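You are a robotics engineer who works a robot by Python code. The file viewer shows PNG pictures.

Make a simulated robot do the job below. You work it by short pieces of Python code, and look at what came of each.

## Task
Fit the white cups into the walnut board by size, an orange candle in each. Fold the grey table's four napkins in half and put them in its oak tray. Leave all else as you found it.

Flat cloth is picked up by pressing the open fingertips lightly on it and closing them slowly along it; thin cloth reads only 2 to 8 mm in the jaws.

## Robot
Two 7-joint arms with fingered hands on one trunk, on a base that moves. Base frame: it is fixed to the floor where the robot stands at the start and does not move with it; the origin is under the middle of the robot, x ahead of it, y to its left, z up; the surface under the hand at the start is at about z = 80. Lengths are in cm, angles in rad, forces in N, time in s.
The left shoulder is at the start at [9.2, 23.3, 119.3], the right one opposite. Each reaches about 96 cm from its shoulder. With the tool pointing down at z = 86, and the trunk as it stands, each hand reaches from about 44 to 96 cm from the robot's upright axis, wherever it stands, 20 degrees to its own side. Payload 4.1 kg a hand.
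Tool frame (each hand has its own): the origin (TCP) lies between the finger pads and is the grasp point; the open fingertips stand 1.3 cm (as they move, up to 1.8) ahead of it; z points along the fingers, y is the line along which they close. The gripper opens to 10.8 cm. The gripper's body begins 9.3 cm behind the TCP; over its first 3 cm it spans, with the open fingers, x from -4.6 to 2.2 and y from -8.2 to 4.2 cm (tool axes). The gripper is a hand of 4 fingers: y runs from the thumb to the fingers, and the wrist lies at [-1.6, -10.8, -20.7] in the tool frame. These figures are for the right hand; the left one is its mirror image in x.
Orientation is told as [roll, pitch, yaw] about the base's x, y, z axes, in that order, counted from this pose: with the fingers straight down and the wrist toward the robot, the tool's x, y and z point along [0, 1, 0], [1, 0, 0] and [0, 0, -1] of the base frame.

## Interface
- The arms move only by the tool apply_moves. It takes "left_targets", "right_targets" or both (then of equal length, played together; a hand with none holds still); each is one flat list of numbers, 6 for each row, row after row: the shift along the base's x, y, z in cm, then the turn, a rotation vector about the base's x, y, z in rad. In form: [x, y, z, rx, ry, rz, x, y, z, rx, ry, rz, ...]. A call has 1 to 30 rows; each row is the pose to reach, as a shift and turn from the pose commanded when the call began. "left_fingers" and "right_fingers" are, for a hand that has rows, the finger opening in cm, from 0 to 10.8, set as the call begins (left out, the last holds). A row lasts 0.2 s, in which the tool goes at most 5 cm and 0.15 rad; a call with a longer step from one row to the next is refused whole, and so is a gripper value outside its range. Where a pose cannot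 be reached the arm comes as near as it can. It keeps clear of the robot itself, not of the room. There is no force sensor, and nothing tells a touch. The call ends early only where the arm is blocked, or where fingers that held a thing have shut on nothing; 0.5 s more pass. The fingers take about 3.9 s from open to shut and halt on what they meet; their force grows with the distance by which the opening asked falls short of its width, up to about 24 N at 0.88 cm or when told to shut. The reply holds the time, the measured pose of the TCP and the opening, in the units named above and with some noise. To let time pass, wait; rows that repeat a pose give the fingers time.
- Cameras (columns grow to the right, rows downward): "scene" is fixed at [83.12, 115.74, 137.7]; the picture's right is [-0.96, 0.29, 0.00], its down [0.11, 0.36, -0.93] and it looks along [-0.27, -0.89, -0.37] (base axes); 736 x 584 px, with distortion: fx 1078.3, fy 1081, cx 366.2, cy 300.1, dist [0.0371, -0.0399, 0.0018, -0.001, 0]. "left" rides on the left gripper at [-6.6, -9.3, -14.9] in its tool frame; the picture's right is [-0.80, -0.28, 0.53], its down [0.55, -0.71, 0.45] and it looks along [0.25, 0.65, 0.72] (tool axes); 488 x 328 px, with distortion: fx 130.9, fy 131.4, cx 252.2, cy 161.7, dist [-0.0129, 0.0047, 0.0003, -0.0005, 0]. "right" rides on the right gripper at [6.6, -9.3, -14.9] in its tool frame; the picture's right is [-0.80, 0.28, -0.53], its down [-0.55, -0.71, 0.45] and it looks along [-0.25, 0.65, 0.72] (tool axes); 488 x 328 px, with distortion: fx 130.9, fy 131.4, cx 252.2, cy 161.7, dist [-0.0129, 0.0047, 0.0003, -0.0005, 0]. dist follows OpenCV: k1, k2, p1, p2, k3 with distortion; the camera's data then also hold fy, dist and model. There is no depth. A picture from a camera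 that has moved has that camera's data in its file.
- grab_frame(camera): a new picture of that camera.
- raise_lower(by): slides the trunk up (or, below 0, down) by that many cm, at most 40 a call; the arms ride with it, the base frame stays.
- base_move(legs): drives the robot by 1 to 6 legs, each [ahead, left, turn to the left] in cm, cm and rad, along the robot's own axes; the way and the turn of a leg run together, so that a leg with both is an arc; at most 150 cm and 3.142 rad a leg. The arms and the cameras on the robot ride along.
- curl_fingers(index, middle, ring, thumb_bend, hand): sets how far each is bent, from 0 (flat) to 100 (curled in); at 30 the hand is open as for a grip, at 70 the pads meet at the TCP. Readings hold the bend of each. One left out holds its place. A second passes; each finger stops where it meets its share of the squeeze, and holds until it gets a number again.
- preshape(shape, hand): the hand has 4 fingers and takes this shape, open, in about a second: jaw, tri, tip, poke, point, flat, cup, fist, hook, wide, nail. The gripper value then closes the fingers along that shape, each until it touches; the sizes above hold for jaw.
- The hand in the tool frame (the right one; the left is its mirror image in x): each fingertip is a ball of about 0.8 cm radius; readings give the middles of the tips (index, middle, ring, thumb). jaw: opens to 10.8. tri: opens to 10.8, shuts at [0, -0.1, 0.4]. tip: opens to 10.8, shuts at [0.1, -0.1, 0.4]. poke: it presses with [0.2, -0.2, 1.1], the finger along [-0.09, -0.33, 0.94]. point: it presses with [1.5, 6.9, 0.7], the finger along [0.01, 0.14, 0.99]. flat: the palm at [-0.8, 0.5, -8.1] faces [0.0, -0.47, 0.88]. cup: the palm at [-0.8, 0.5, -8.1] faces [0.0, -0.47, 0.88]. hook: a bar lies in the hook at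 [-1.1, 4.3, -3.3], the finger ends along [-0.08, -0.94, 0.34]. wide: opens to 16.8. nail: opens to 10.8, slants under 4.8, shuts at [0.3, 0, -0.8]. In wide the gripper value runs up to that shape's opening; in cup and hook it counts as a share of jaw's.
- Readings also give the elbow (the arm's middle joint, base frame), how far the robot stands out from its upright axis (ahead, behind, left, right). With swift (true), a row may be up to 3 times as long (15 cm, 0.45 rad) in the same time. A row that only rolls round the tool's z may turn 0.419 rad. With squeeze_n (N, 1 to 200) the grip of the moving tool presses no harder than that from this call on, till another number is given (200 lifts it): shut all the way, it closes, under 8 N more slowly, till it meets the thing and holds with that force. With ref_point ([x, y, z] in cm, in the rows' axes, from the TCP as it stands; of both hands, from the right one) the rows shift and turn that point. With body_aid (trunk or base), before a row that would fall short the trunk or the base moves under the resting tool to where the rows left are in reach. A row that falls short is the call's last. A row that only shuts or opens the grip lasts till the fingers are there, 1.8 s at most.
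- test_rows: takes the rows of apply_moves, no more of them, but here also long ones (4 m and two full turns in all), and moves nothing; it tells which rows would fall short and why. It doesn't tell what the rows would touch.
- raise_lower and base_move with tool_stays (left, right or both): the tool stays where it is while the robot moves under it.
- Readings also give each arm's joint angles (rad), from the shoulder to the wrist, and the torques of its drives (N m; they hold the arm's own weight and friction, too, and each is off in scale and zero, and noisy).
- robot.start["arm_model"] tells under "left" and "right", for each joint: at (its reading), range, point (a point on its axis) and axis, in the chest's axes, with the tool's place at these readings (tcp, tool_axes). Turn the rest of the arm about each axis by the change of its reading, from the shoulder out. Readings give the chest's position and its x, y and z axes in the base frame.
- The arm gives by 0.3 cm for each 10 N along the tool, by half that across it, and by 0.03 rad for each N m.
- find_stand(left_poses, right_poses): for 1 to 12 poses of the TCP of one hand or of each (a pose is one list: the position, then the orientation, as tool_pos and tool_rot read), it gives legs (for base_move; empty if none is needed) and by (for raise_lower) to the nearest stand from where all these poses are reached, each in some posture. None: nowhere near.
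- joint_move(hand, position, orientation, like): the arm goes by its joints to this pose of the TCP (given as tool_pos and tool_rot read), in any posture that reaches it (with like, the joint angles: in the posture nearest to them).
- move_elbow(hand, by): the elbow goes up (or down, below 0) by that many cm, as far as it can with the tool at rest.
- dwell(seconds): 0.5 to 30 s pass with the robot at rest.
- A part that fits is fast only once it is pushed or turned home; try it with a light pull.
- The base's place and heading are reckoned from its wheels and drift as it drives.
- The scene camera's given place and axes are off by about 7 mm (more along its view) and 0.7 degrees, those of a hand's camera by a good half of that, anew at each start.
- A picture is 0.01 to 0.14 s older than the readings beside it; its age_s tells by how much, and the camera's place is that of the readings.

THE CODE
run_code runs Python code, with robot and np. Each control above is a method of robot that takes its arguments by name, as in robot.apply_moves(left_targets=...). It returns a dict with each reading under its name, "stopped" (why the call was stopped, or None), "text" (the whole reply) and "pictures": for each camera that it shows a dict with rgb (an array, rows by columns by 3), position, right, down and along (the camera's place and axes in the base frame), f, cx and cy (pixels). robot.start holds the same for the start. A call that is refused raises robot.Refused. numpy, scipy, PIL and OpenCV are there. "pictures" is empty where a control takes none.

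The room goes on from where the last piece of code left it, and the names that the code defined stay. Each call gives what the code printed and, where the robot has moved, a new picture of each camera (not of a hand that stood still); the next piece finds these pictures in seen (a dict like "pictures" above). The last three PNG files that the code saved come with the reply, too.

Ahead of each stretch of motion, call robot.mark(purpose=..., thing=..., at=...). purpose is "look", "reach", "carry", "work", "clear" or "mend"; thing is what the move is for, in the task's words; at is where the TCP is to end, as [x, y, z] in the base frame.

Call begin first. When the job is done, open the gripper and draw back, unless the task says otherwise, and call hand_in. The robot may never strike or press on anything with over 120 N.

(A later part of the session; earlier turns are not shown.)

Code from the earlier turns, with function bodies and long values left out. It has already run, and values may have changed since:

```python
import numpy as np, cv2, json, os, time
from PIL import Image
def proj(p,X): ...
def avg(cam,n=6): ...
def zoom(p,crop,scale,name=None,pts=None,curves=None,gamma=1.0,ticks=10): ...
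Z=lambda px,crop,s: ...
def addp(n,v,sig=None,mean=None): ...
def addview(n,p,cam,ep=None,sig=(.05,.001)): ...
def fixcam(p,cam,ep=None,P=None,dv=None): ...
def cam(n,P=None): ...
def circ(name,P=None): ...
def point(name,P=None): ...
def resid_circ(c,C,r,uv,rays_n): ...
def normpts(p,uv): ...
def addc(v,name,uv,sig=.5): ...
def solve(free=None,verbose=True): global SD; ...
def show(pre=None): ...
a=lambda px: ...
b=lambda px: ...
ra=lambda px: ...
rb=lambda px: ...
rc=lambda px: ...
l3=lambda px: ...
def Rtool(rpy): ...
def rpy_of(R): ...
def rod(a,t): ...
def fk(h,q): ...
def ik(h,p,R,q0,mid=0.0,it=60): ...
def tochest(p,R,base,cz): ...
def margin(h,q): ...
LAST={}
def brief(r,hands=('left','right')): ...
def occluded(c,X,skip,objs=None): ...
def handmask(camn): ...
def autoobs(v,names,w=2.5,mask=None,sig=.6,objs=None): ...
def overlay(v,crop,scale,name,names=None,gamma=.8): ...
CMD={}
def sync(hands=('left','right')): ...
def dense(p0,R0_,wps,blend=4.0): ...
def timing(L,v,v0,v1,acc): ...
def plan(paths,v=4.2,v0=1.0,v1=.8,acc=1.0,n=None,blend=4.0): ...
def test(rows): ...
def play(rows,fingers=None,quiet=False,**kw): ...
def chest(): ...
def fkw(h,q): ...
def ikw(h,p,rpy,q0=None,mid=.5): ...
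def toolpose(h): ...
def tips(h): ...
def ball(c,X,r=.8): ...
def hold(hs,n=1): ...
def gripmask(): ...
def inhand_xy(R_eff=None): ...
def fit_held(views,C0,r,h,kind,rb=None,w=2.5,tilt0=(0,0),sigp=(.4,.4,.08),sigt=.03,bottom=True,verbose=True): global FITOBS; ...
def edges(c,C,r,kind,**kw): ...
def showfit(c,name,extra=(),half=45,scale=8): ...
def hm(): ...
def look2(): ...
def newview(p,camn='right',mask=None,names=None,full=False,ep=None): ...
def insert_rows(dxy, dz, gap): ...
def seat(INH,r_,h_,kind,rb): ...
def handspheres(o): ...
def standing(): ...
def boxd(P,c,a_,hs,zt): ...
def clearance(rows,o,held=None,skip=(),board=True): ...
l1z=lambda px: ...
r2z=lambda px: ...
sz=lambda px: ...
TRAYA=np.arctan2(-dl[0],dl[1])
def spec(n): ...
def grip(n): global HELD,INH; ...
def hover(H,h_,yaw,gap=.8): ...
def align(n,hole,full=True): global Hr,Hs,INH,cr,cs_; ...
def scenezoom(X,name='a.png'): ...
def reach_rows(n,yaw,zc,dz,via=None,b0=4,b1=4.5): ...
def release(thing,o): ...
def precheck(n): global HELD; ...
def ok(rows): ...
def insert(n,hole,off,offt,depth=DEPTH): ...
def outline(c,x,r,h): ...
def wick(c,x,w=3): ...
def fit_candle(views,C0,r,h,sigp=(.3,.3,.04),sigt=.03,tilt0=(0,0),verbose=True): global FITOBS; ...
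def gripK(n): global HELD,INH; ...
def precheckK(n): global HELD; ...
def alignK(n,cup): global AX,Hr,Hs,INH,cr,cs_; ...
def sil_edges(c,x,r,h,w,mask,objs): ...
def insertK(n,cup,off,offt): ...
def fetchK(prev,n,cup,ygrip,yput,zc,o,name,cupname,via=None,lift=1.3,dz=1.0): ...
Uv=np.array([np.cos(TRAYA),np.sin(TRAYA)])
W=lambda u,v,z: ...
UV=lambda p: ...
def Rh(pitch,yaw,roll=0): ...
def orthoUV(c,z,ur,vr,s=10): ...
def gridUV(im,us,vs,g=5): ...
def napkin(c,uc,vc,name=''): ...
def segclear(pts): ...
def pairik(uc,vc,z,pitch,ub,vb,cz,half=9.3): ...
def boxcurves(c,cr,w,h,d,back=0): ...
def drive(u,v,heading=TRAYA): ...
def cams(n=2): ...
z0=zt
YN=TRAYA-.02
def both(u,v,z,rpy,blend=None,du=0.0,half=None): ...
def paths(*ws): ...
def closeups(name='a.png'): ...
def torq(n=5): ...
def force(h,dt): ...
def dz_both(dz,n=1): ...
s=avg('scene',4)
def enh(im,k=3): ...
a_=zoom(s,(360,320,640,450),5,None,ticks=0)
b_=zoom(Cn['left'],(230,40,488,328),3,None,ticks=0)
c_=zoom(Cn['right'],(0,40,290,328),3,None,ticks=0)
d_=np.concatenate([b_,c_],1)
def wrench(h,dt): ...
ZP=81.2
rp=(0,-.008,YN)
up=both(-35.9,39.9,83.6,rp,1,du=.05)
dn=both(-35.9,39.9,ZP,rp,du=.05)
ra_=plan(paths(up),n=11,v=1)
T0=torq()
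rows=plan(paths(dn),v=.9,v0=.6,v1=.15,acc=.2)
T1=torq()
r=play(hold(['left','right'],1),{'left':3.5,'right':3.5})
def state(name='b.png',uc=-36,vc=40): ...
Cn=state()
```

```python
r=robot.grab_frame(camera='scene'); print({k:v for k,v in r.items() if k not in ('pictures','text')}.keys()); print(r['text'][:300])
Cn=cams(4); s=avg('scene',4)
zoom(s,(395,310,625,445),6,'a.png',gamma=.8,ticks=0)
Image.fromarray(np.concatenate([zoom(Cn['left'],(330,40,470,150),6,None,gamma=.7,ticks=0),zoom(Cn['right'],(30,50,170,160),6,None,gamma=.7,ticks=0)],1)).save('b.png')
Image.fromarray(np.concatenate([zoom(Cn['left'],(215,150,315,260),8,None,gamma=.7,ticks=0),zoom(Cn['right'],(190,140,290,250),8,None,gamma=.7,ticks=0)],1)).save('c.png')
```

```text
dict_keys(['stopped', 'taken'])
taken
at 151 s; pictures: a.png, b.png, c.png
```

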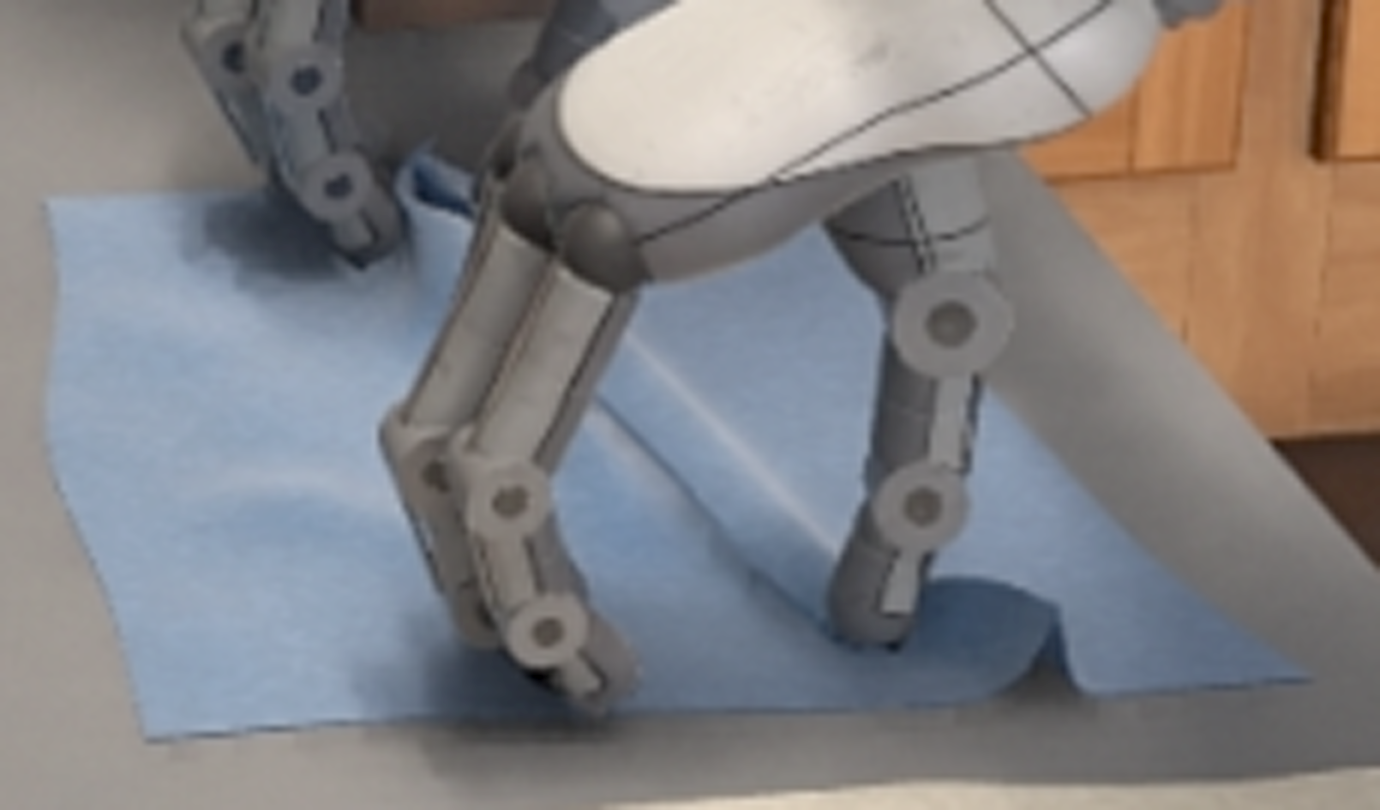

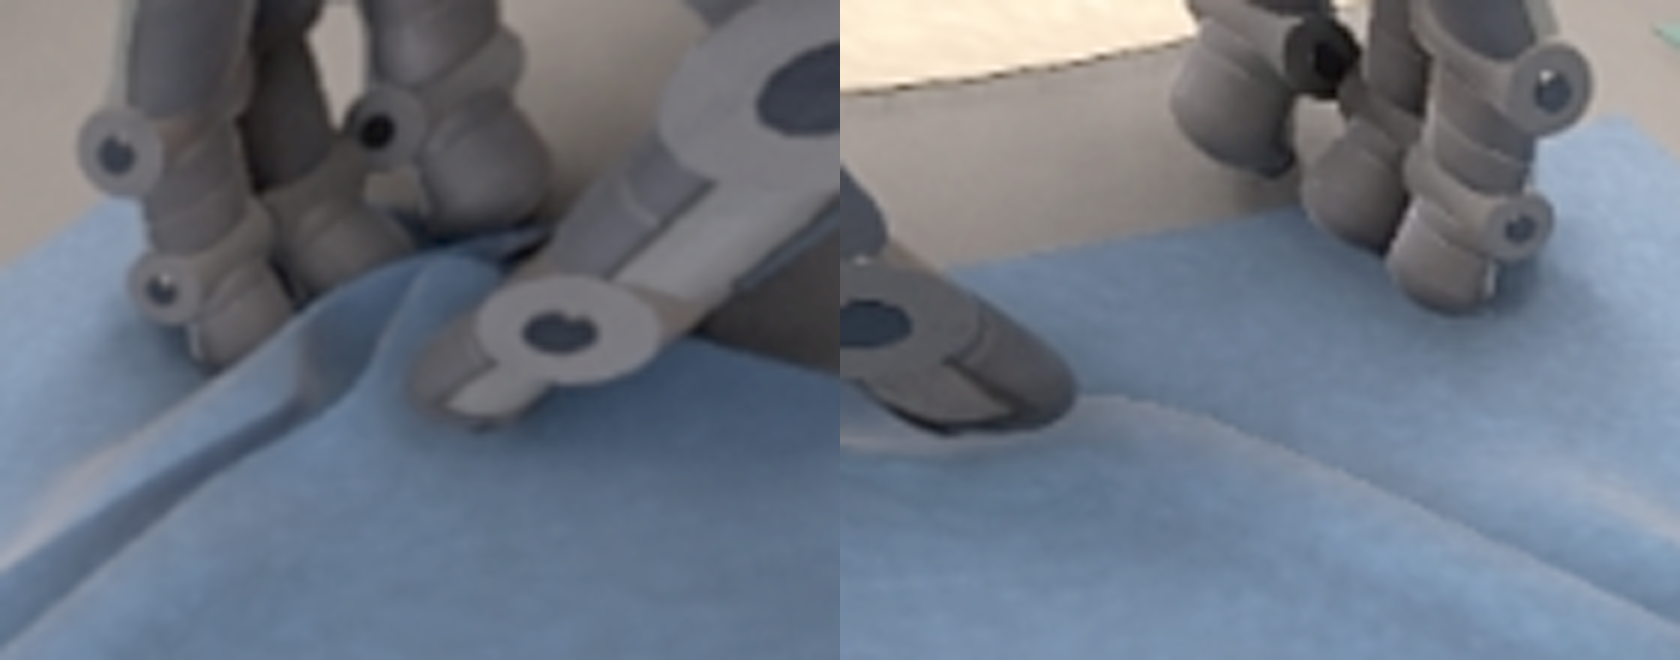

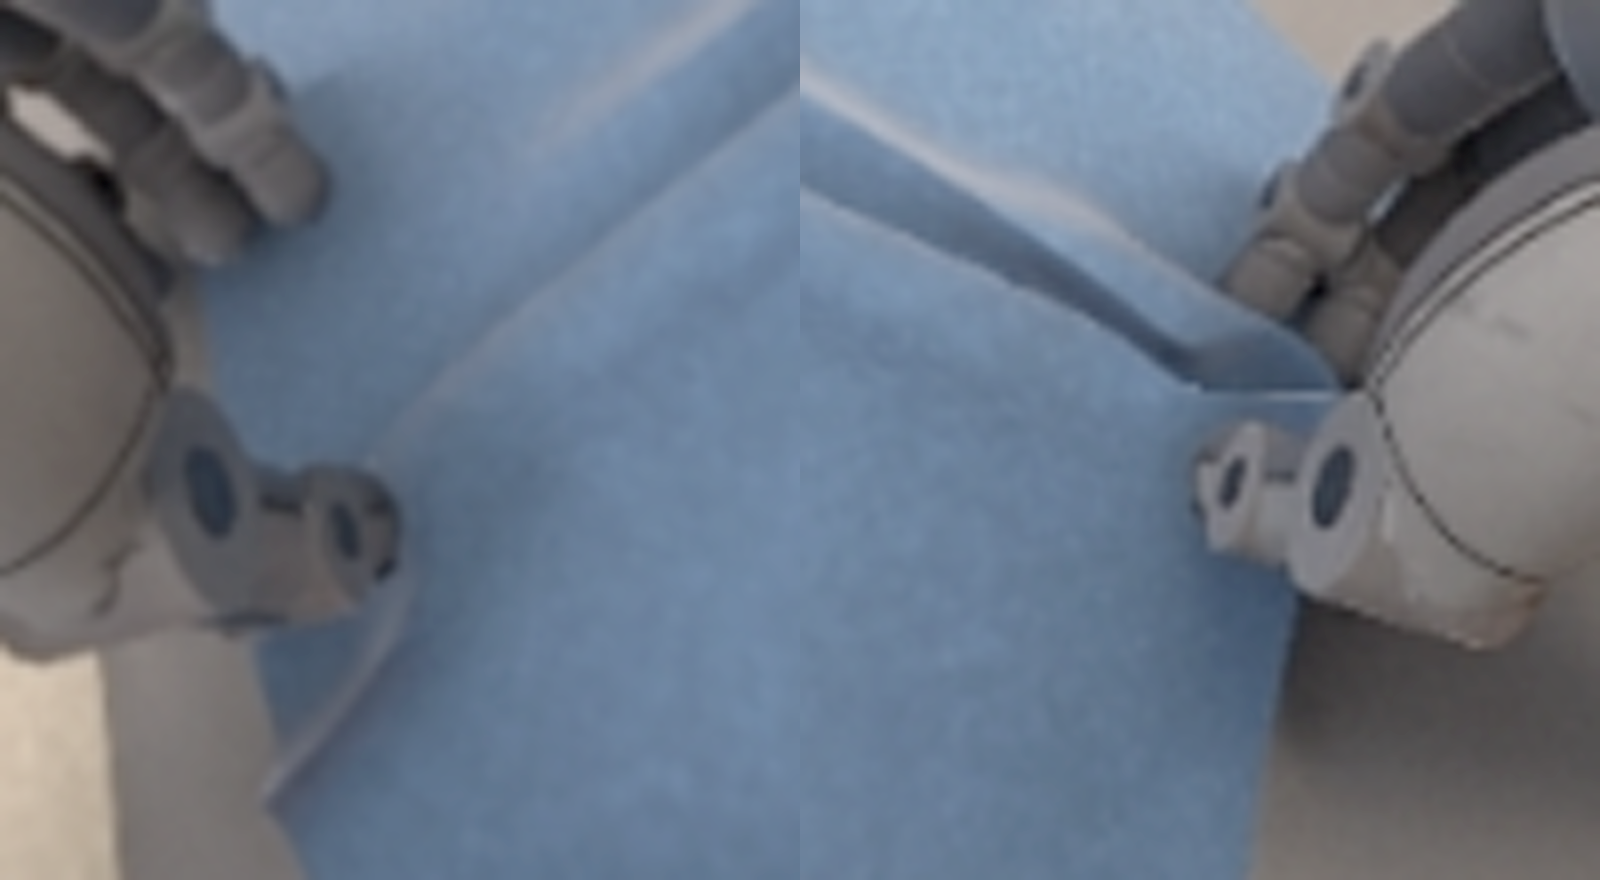

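```python
robot.mark(purpose='mend',thing='blue napkin (smooth it flat)',at=W(-35.95,30.4,81.1).round(1).tolist())
rows=plan(paths(both(-35.9,39.9,81.1,(0,-.015,YN),du=.05)),n=2)
rows={h:np.r_[x,np.repeat(x[-1:],11,0)] for h,x in rows.items()}
r=play(rows,{'left':10.5,'right':10.5}); print(r['left_fingertips'],r['right_fingertips'])
s=avg('scene',2); zoom(s,(360,310,660,450),5,'a.png',gamma=.8,ticks=0); Cn=state()
```

```text
t=153.8 stopped=None base=[-12.77, -12.64, -0.125]
 left pos [36.29, 14.45, 81.28] rot [0.004, -0.014, -0.14] open 10.25 bend [33.0, 32.0, 36.0, 31.0] q [ 0.77  1.52 -1.17  2.32 -2.55  0.96 -1.8 ]
 right pos [33.98, -4.43, 81.29] rot [-0.002, -0.017, -0.133] open 10.44 bend [33.0, 33.0, 37.0, 31.0] q [ 1.5   0.16 -1.56  1.78 -2.36  1.6  -1.14]
   err left [0.07 0.   0.18] [ 0.004  0.    -0.004]
   err right [ 0.05 -0.01  0.19] [-0.002 -0.002  0.002]
[[-0.86, 5.67, 0.41], [0.96, 6.03, 0.37], [2.78, 5.43, 0.04], [0.73, -5.73, 0.22]] [[0.87, 5.45, 0.6], [-1.0, 5.71, 0.47], [-2.68, 5.27, -0.06], [-0.77, -5.74, 0.36]]
at 154 s; pictures: scene, right, left, a.png, b.png
```

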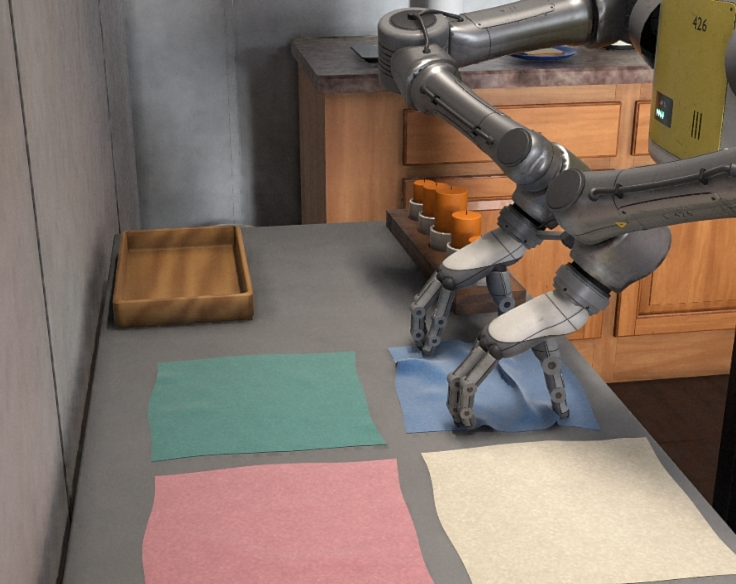

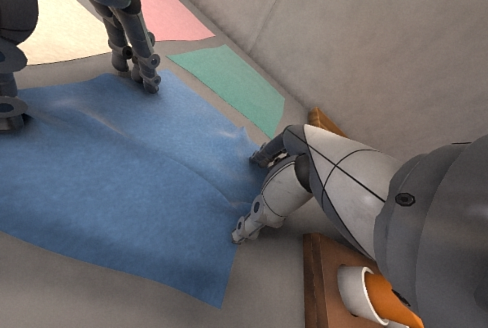

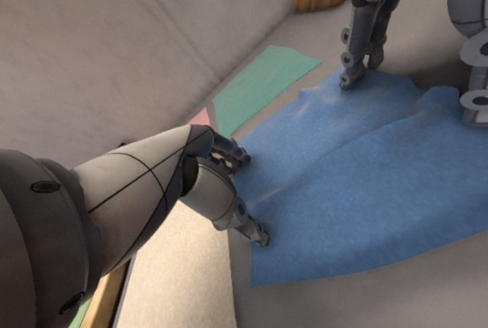

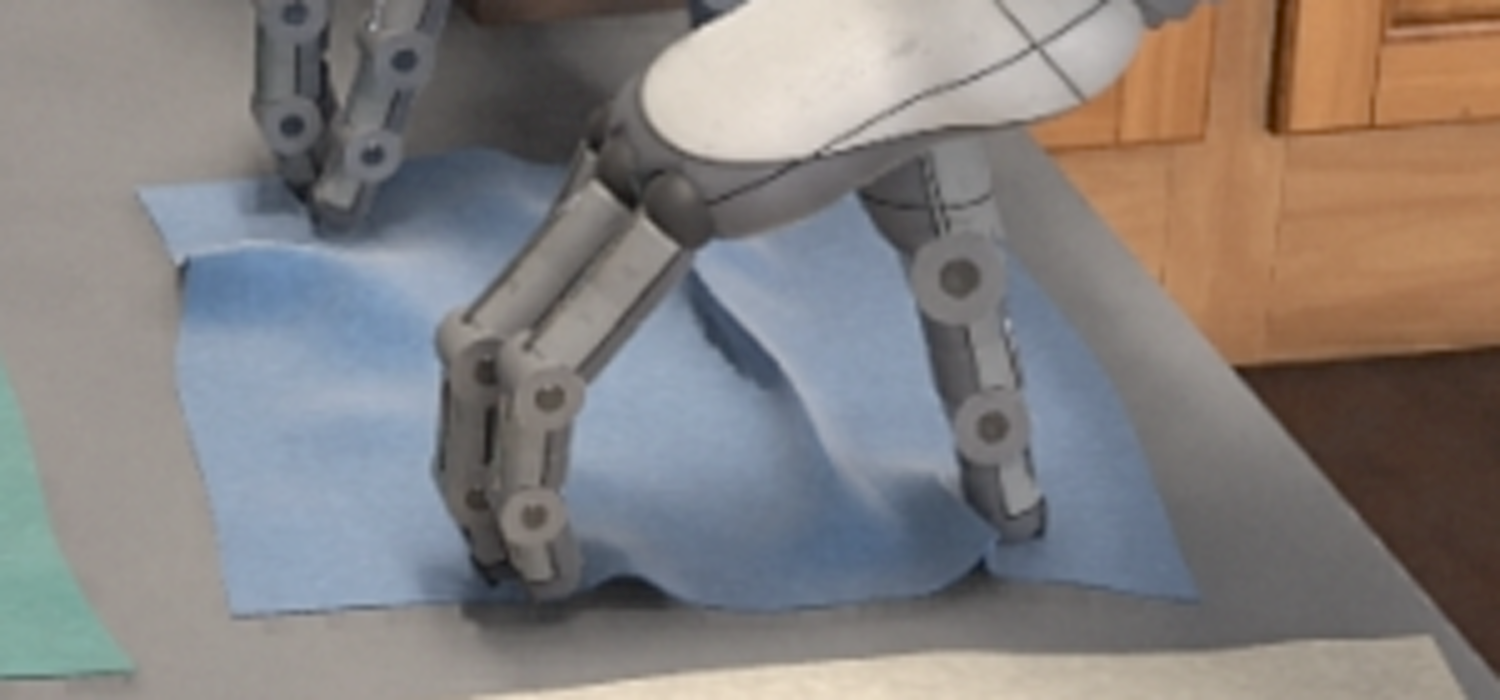

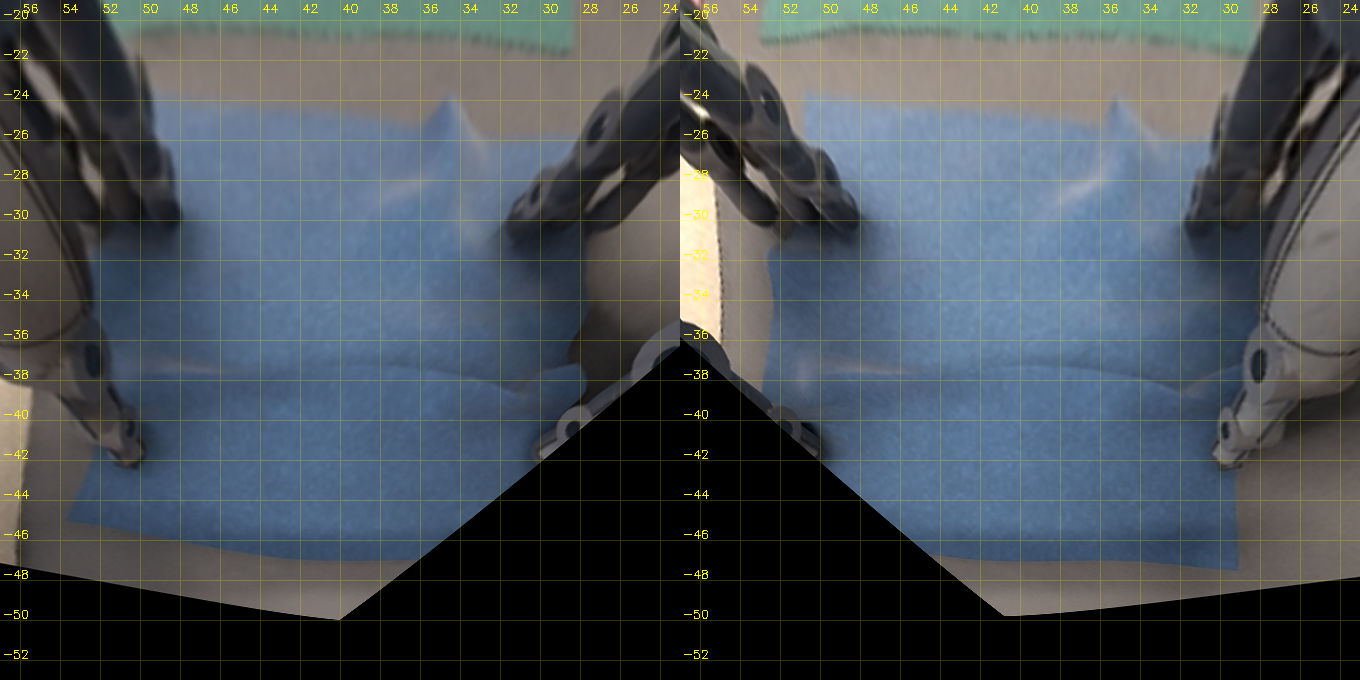

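```python
def about(h,tp,rpy,shift):
    p,R=CMD[h]; X=p+R@tp+shift; return X-Rtool(rpy)@tp
U3=np.r_[Uv,0]; ps={}
for h,d in (('left',2.9),('right',2.4)):
    tp=np.array(LAST[h+'_fingertips'][3]); rp=(0,-.11,YN)
    ps[h]=[(about(h,tp,rp,[0,0,0]),rp,.2),(about(h,tp,rp,-d*U3),rp,.15),(about(h,tp,(0,-.03,YN),-d*U3+[0,0,2.6]),(0,-.03,YN))]
rows=plan(ps,v=.8,v0=.7,v1=.6,acc=.3); ok(rows)
r=play(rows)
s=avg('scene',2); zoom(s,(360,310,660,450),5,'a.png',gamma=.8,ticks=0); Cn=state()
```

```text
11 rows: every row is in reach
t=156.4 stopped=None base=[-12.77, -12.64, -0.125]
 left pos [33.34, 14.78, 83.77] rot [-0.002, -0.03, -0.138] open 10.49 bend [31.0, 31.0, 31.0, 31.0] q [ 0.74  1.61 -1.13  2.44 -2.56  0.98 -1.74]
 right pos [31.56, -4.13, 83.86] rot [0.0, -0.026, -0.136] open 10.67 bend [32.0, 31.0, 31.0, 15.0] q [ 1.52  0.15 -1.52  1.86 -2.33  1.68 -1.09]
   err left [ 0.   -0.   -0.02] [-0.002  0.    -0.003]
   err right [0.02 0.01 0.07] [ 0.001  0.004 -0.   ]
at 156 s; pictures: scene, right, left, a.png, b.png
```

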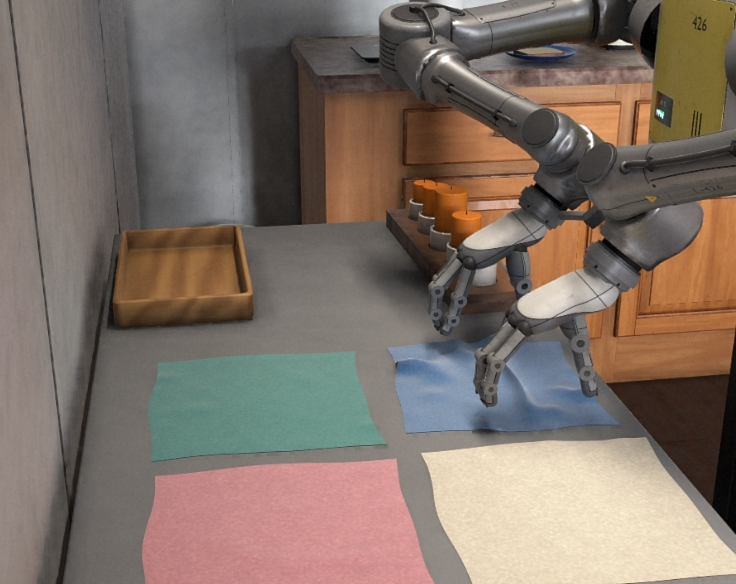

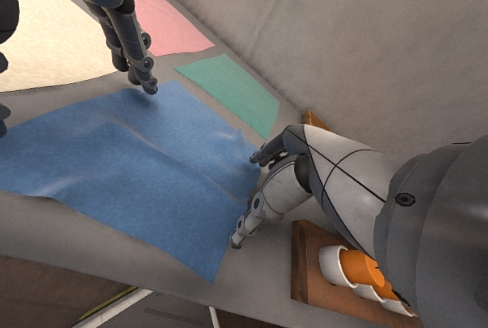

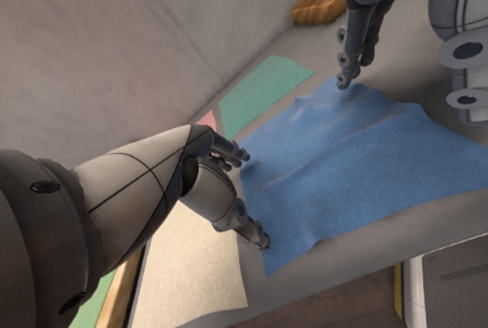

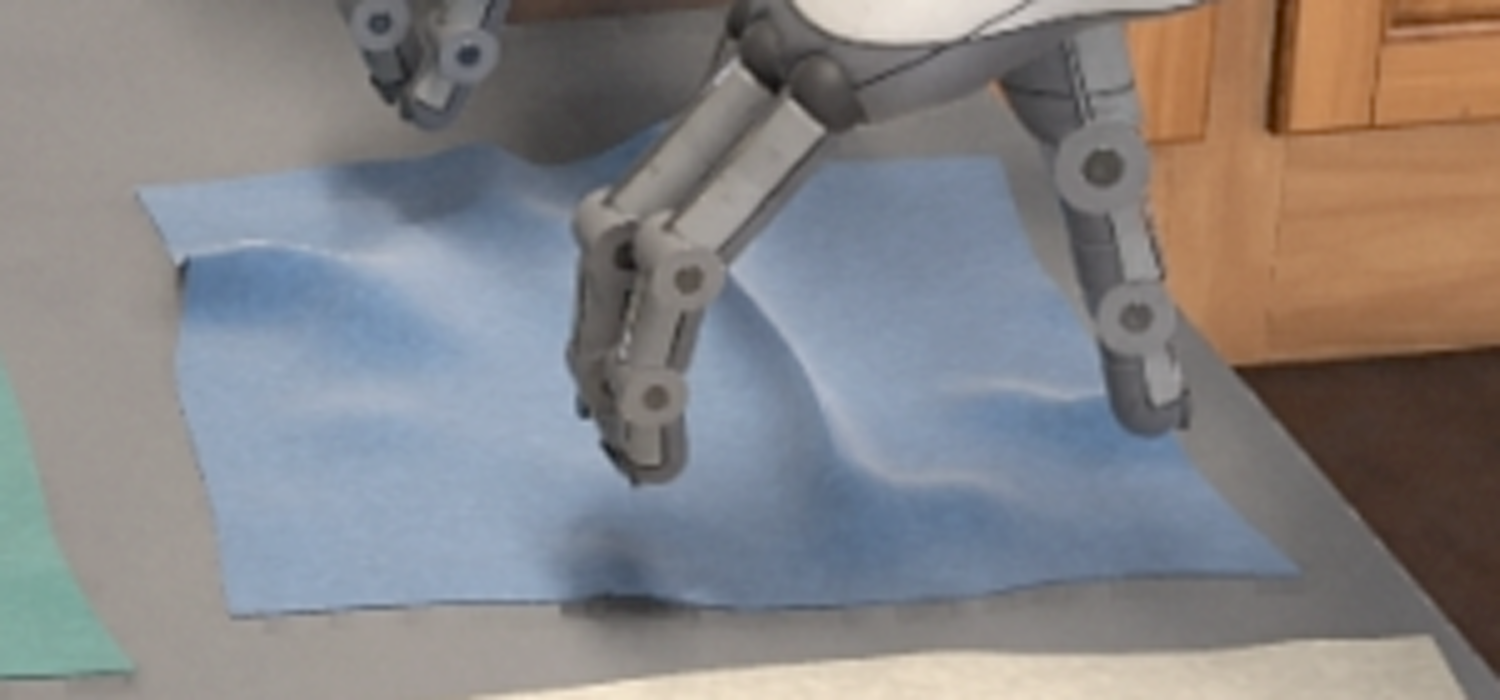

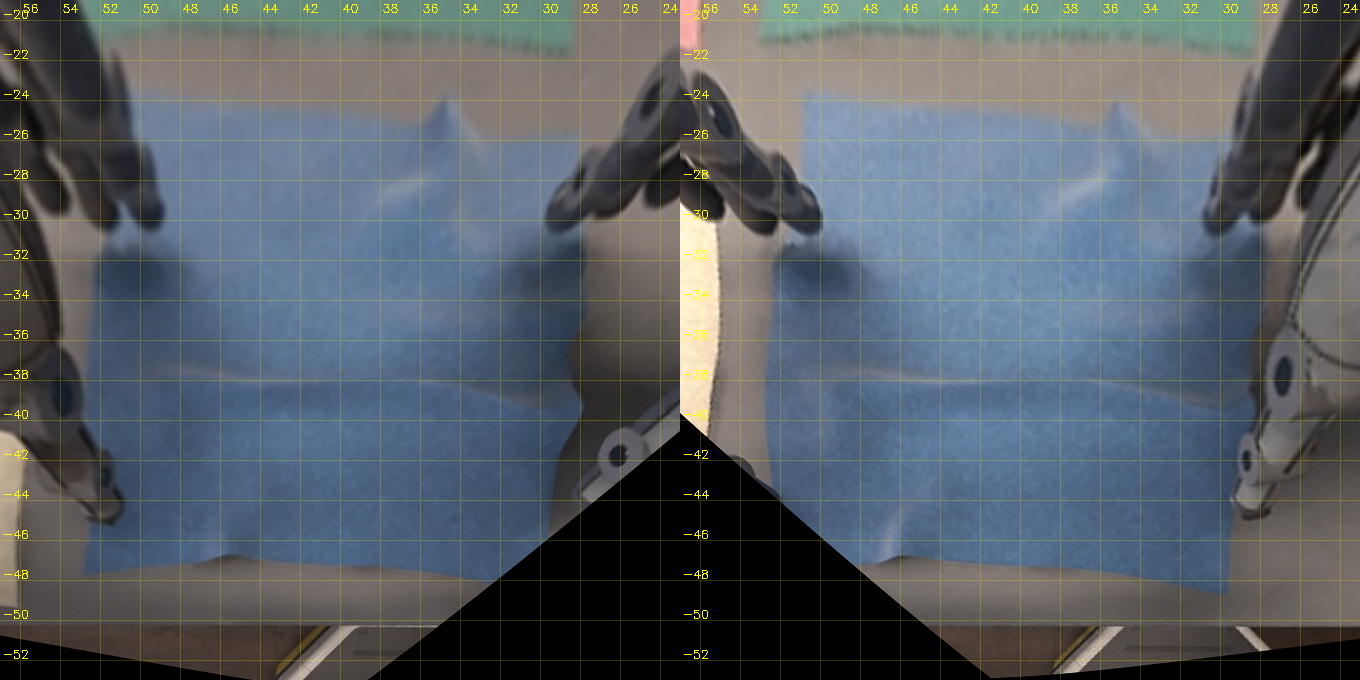

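```python
for h in ('left','right'): r=robot.preshape(shape='tip',hand=h)
brief(r); print(r['left_fingertips'],r['right_fingertips'])
YB=TRAYA-.085; rp=(0,-.008,YB); ZP=81.15
PL,PR=W(-35.8,49.9,ZP),W(-37.45,31.2,ZP)
rows=plan({'left':[(PL+[0,0,2.2],rp,.8),(PL,rp)],'right':[(PR+[0,0,2.2],rp,.8),(PR,rp)]},v=.5,v0=.5,v1=.15,acc=.1); ok(rows)
x={h:rows[h][:10] for h in rows}; print({h:(rows[h][:,2]+CMD[h][0][2]).round(1) for h in rows})
```

```text
t=158.2 stopped=None base=[-12.77, -12.64, -0.125]
 left pos [33.34, 14.75, 83.78] rot [-0.002, -0.03, -0.138] open 10.35 bend [31.0, 93.0, 95.0, 31.0] q [ 0.74  1.61 -1.13  2.44 -2.56  0.98 -1.74]
 right pos [31.53, -4.15, 83.84] rot [0.0, -0.026, -0.134] open 10.18 bend [30.0, 90.0, 94.0, 30.0] q [ 1.52  0.15 -1.52  1.86 -2.33  1.68 -1.09]
[[-0.04, 5.88, 0.41], [1.03, -0.4, -5.07], [2.74, -0.73, -6.04], [0.65, -6.11, 0.24]] [[0.11, 6.13, 0.39], [-1.01, -0.4, -4.7], [-2.71, -0.84, -5.73], [-0.7, -6.08, 0.17]]
12 rows: every row is in reach
{'left': array([83.7, 83.7, 83.6, 83.5, 83.4, 83.3, 82.9, 82.4, 82. , 81.6, 81.3, 81.2]), 'right': array([83.7, 83.6, 83.6, 83.5, 83.3, 82.9, 82.5, 82.1, 81.8, 81.5, 81.3, 81.2])}
at 158 s; pictures: scene, right
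```

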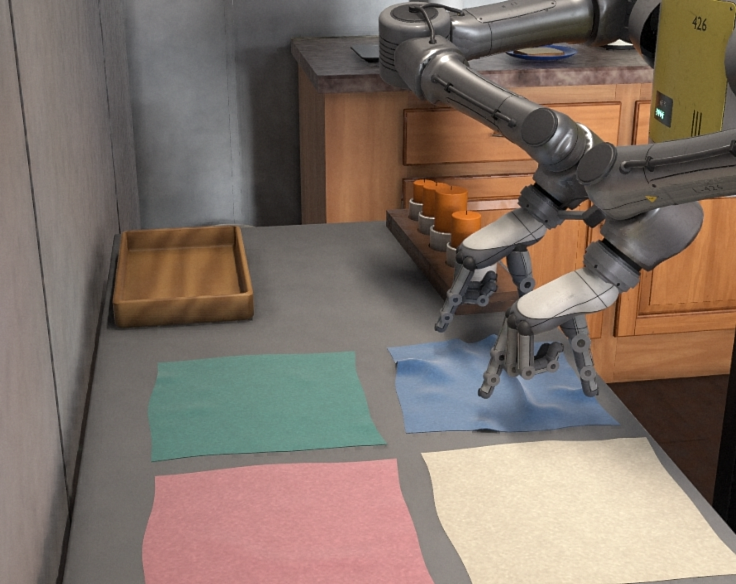

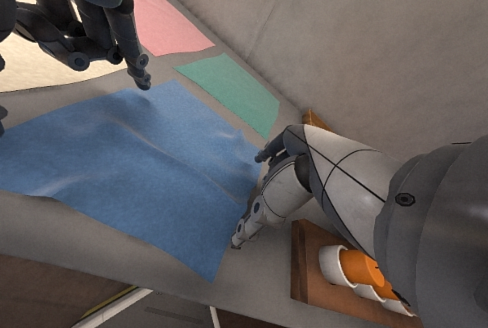

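```python
def approach(PL,PR,rp,n1=10,hz=2.0,pre=None):
    ps={'left':(pre or {}).get('left',[])+[(PL+[0,0,hz],rp)],'right':(pre or {}).get('right',[])+[(PR+[0,0,hz],rp)]}
    rows=plan(ps,n=n1,v=4.2,v0=.8,v1=.8,acc=.9)
    for h in rows:
        t=np.repeat(rows[h][-1:],5,0); t[:,2]-=hz*np.array([.35,.62,.82,.94,1]); rows[h]=np.r_[rows[h],t]
    return rows
rows=approach(PL,PR,rp); ok(rows)
robot.mark(purpose='reach',thing='blue napkin',at=PR.round(1).tolist())
r=play(rows,{'left':4.5,'right':4.5}); print(r['left_fingertips'],r['right_fingertips']); closeups()
```

```text
15 rows: every row is in reach
t=163.6 stopped=None base=[-12.77, -12.64, -0.125]
 left pos [36.35, 14.93, 81.34] rot [0.002, -0.014, -0.199] open 4.51 bend [53.0, 93.0, 95.0, 53.0] q [ 0.75  1.55 -1.16  2.3  -2.52  0.87 -1.88]
 right pos [32.49, -3.45, 81.33] rot [0.0, -0.007, -0.195] open 4.56 bend [53.0, 93.0, 95.0, 53.0] q [ 1.48  0.12 -1.54  1.76 -2.34  1.66 -1.08]
   err left [ 0.02 -0.01  0.19] [ 0.001 -0.006  0.002]
   err right [-0.04 -0.    0.18] [0.    0.001 0.006]
[[0.11, 3.02, 0.36], [1.03, -0.4, -5.07], [2.72, -0.86, -5.9], [0.35, -3.0, 0.28]] [[-0.02, 2.98, 0.47], [-1.0, -0.39, -5.03], [-2.77, -0.83, -5.99], [-0.24, -3.15, 0.22]]
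at 164 s; pictures: scene, right, left, a.png
```

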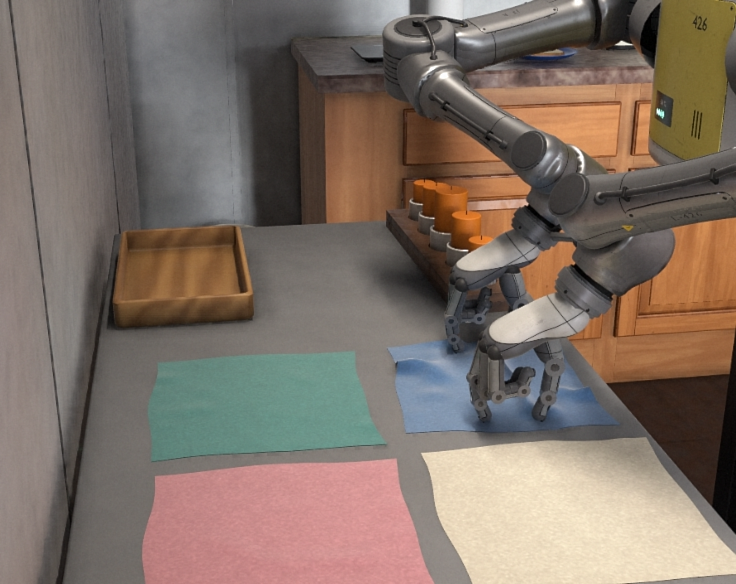

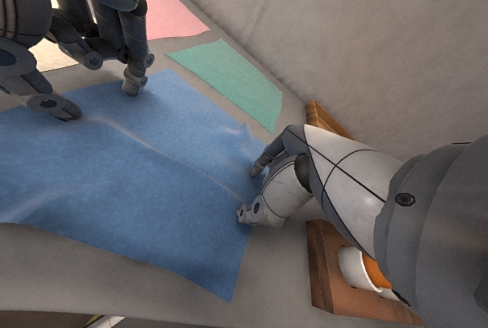

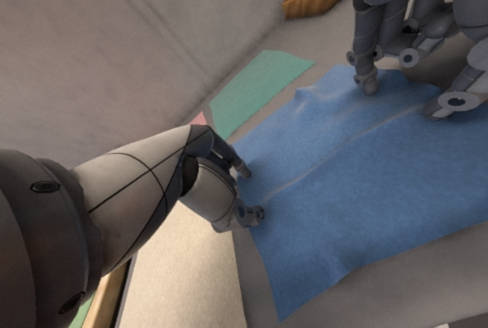

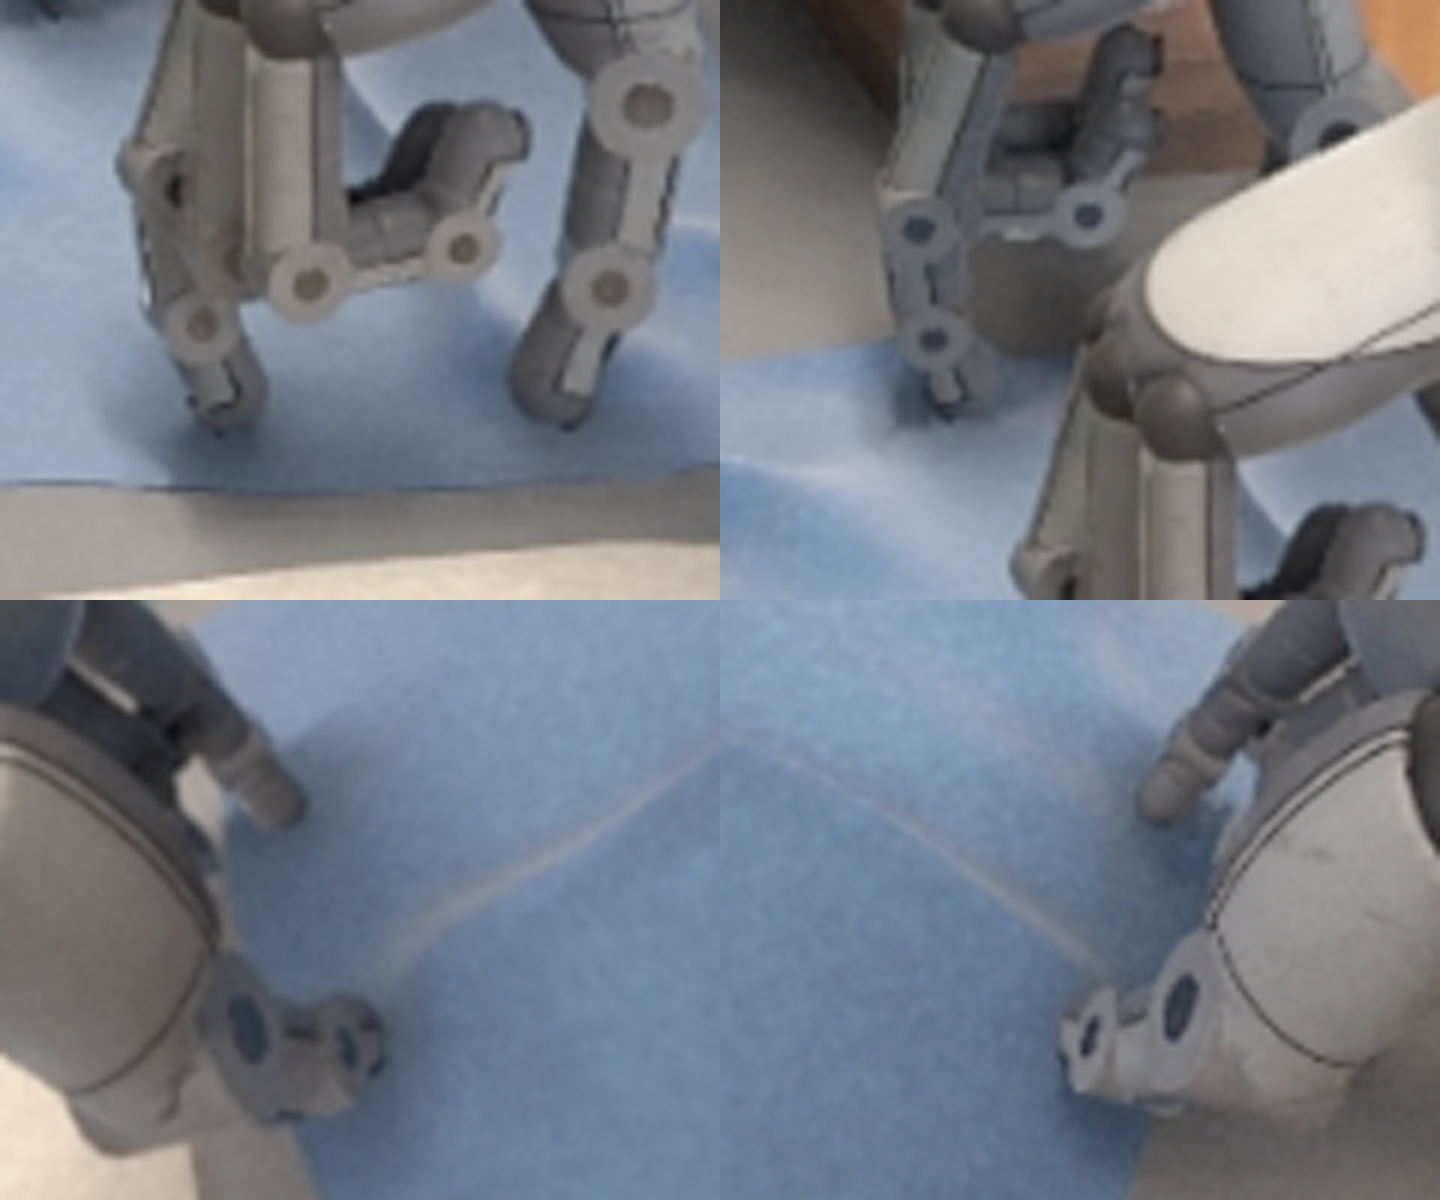

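```python
robot.mark(purpose='work',thing='blue napkin (pinch its middle line)',at=PR.round(1).tolist())
r=play(hold(['left','right'],1),{'left':0,'right':0},squeeze_n=7.8); print(r['left_fingertips'],r['right_fingertips'])
closeups(); Cn=state()
def cross(name='c.png'):
    Cn=cams(2); ims=[]
    for k,o in (('left','right'),('right','left')):
        u=proj(Cn[k],np.array(LAST[o+'_tool_pos'])).astype(int); u=np.clip(u,[70,50],[418,268]); ims.append(zoom(Cn[k],(u[0]-70,u[1]-50,u[0]+70,u[1]+60),6,None,gamma=.7,ticks=0))
    Image.fromarray(np.concatenate(ims,1)).save(name)
cross()
```

```text
t=166.7 stopped=None base=[-12.77, -12.64, -0.125]
 left pos [36.24, 14.96, 81.35] rot [0.002, -0.007, -0.202] open 0.25 bend [72.0, 97.0, 98.0, 65.0] q [ 0.75  1.55 -1.17  2.29 -2.51  0.87 -1.89]
 right pos [32.48, -3.44, 81.28] rot [0.0, -0.009, -0.195] open 0.81 bend [72.0, 97.0, 99.0, 60.0] q [ 1.48  0.12 -1.54  1.76 -2.34  1.66 -1.08]
   err left [-0.09  0.02  0.2 ] [ 0.002  0.001 -0.001]
   err right [-0.05  0.01  0.13] [-0.    -0.001  0.006]
[[-0.37, -0.45, 0.17], [1.02, -0.4, -5.71], [2.7, -0.7, -6.49], [-0.03, -1.52, 0.29]] [[0.36, -0.32, 0.15], [-0.93, -0.38, -5.69], [-2.73, -0.61, -6.65], [-0.06, -1.79, 0.28]]
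at 167 s; pictures: scene, right, left, a.png, b.png, c.png
```

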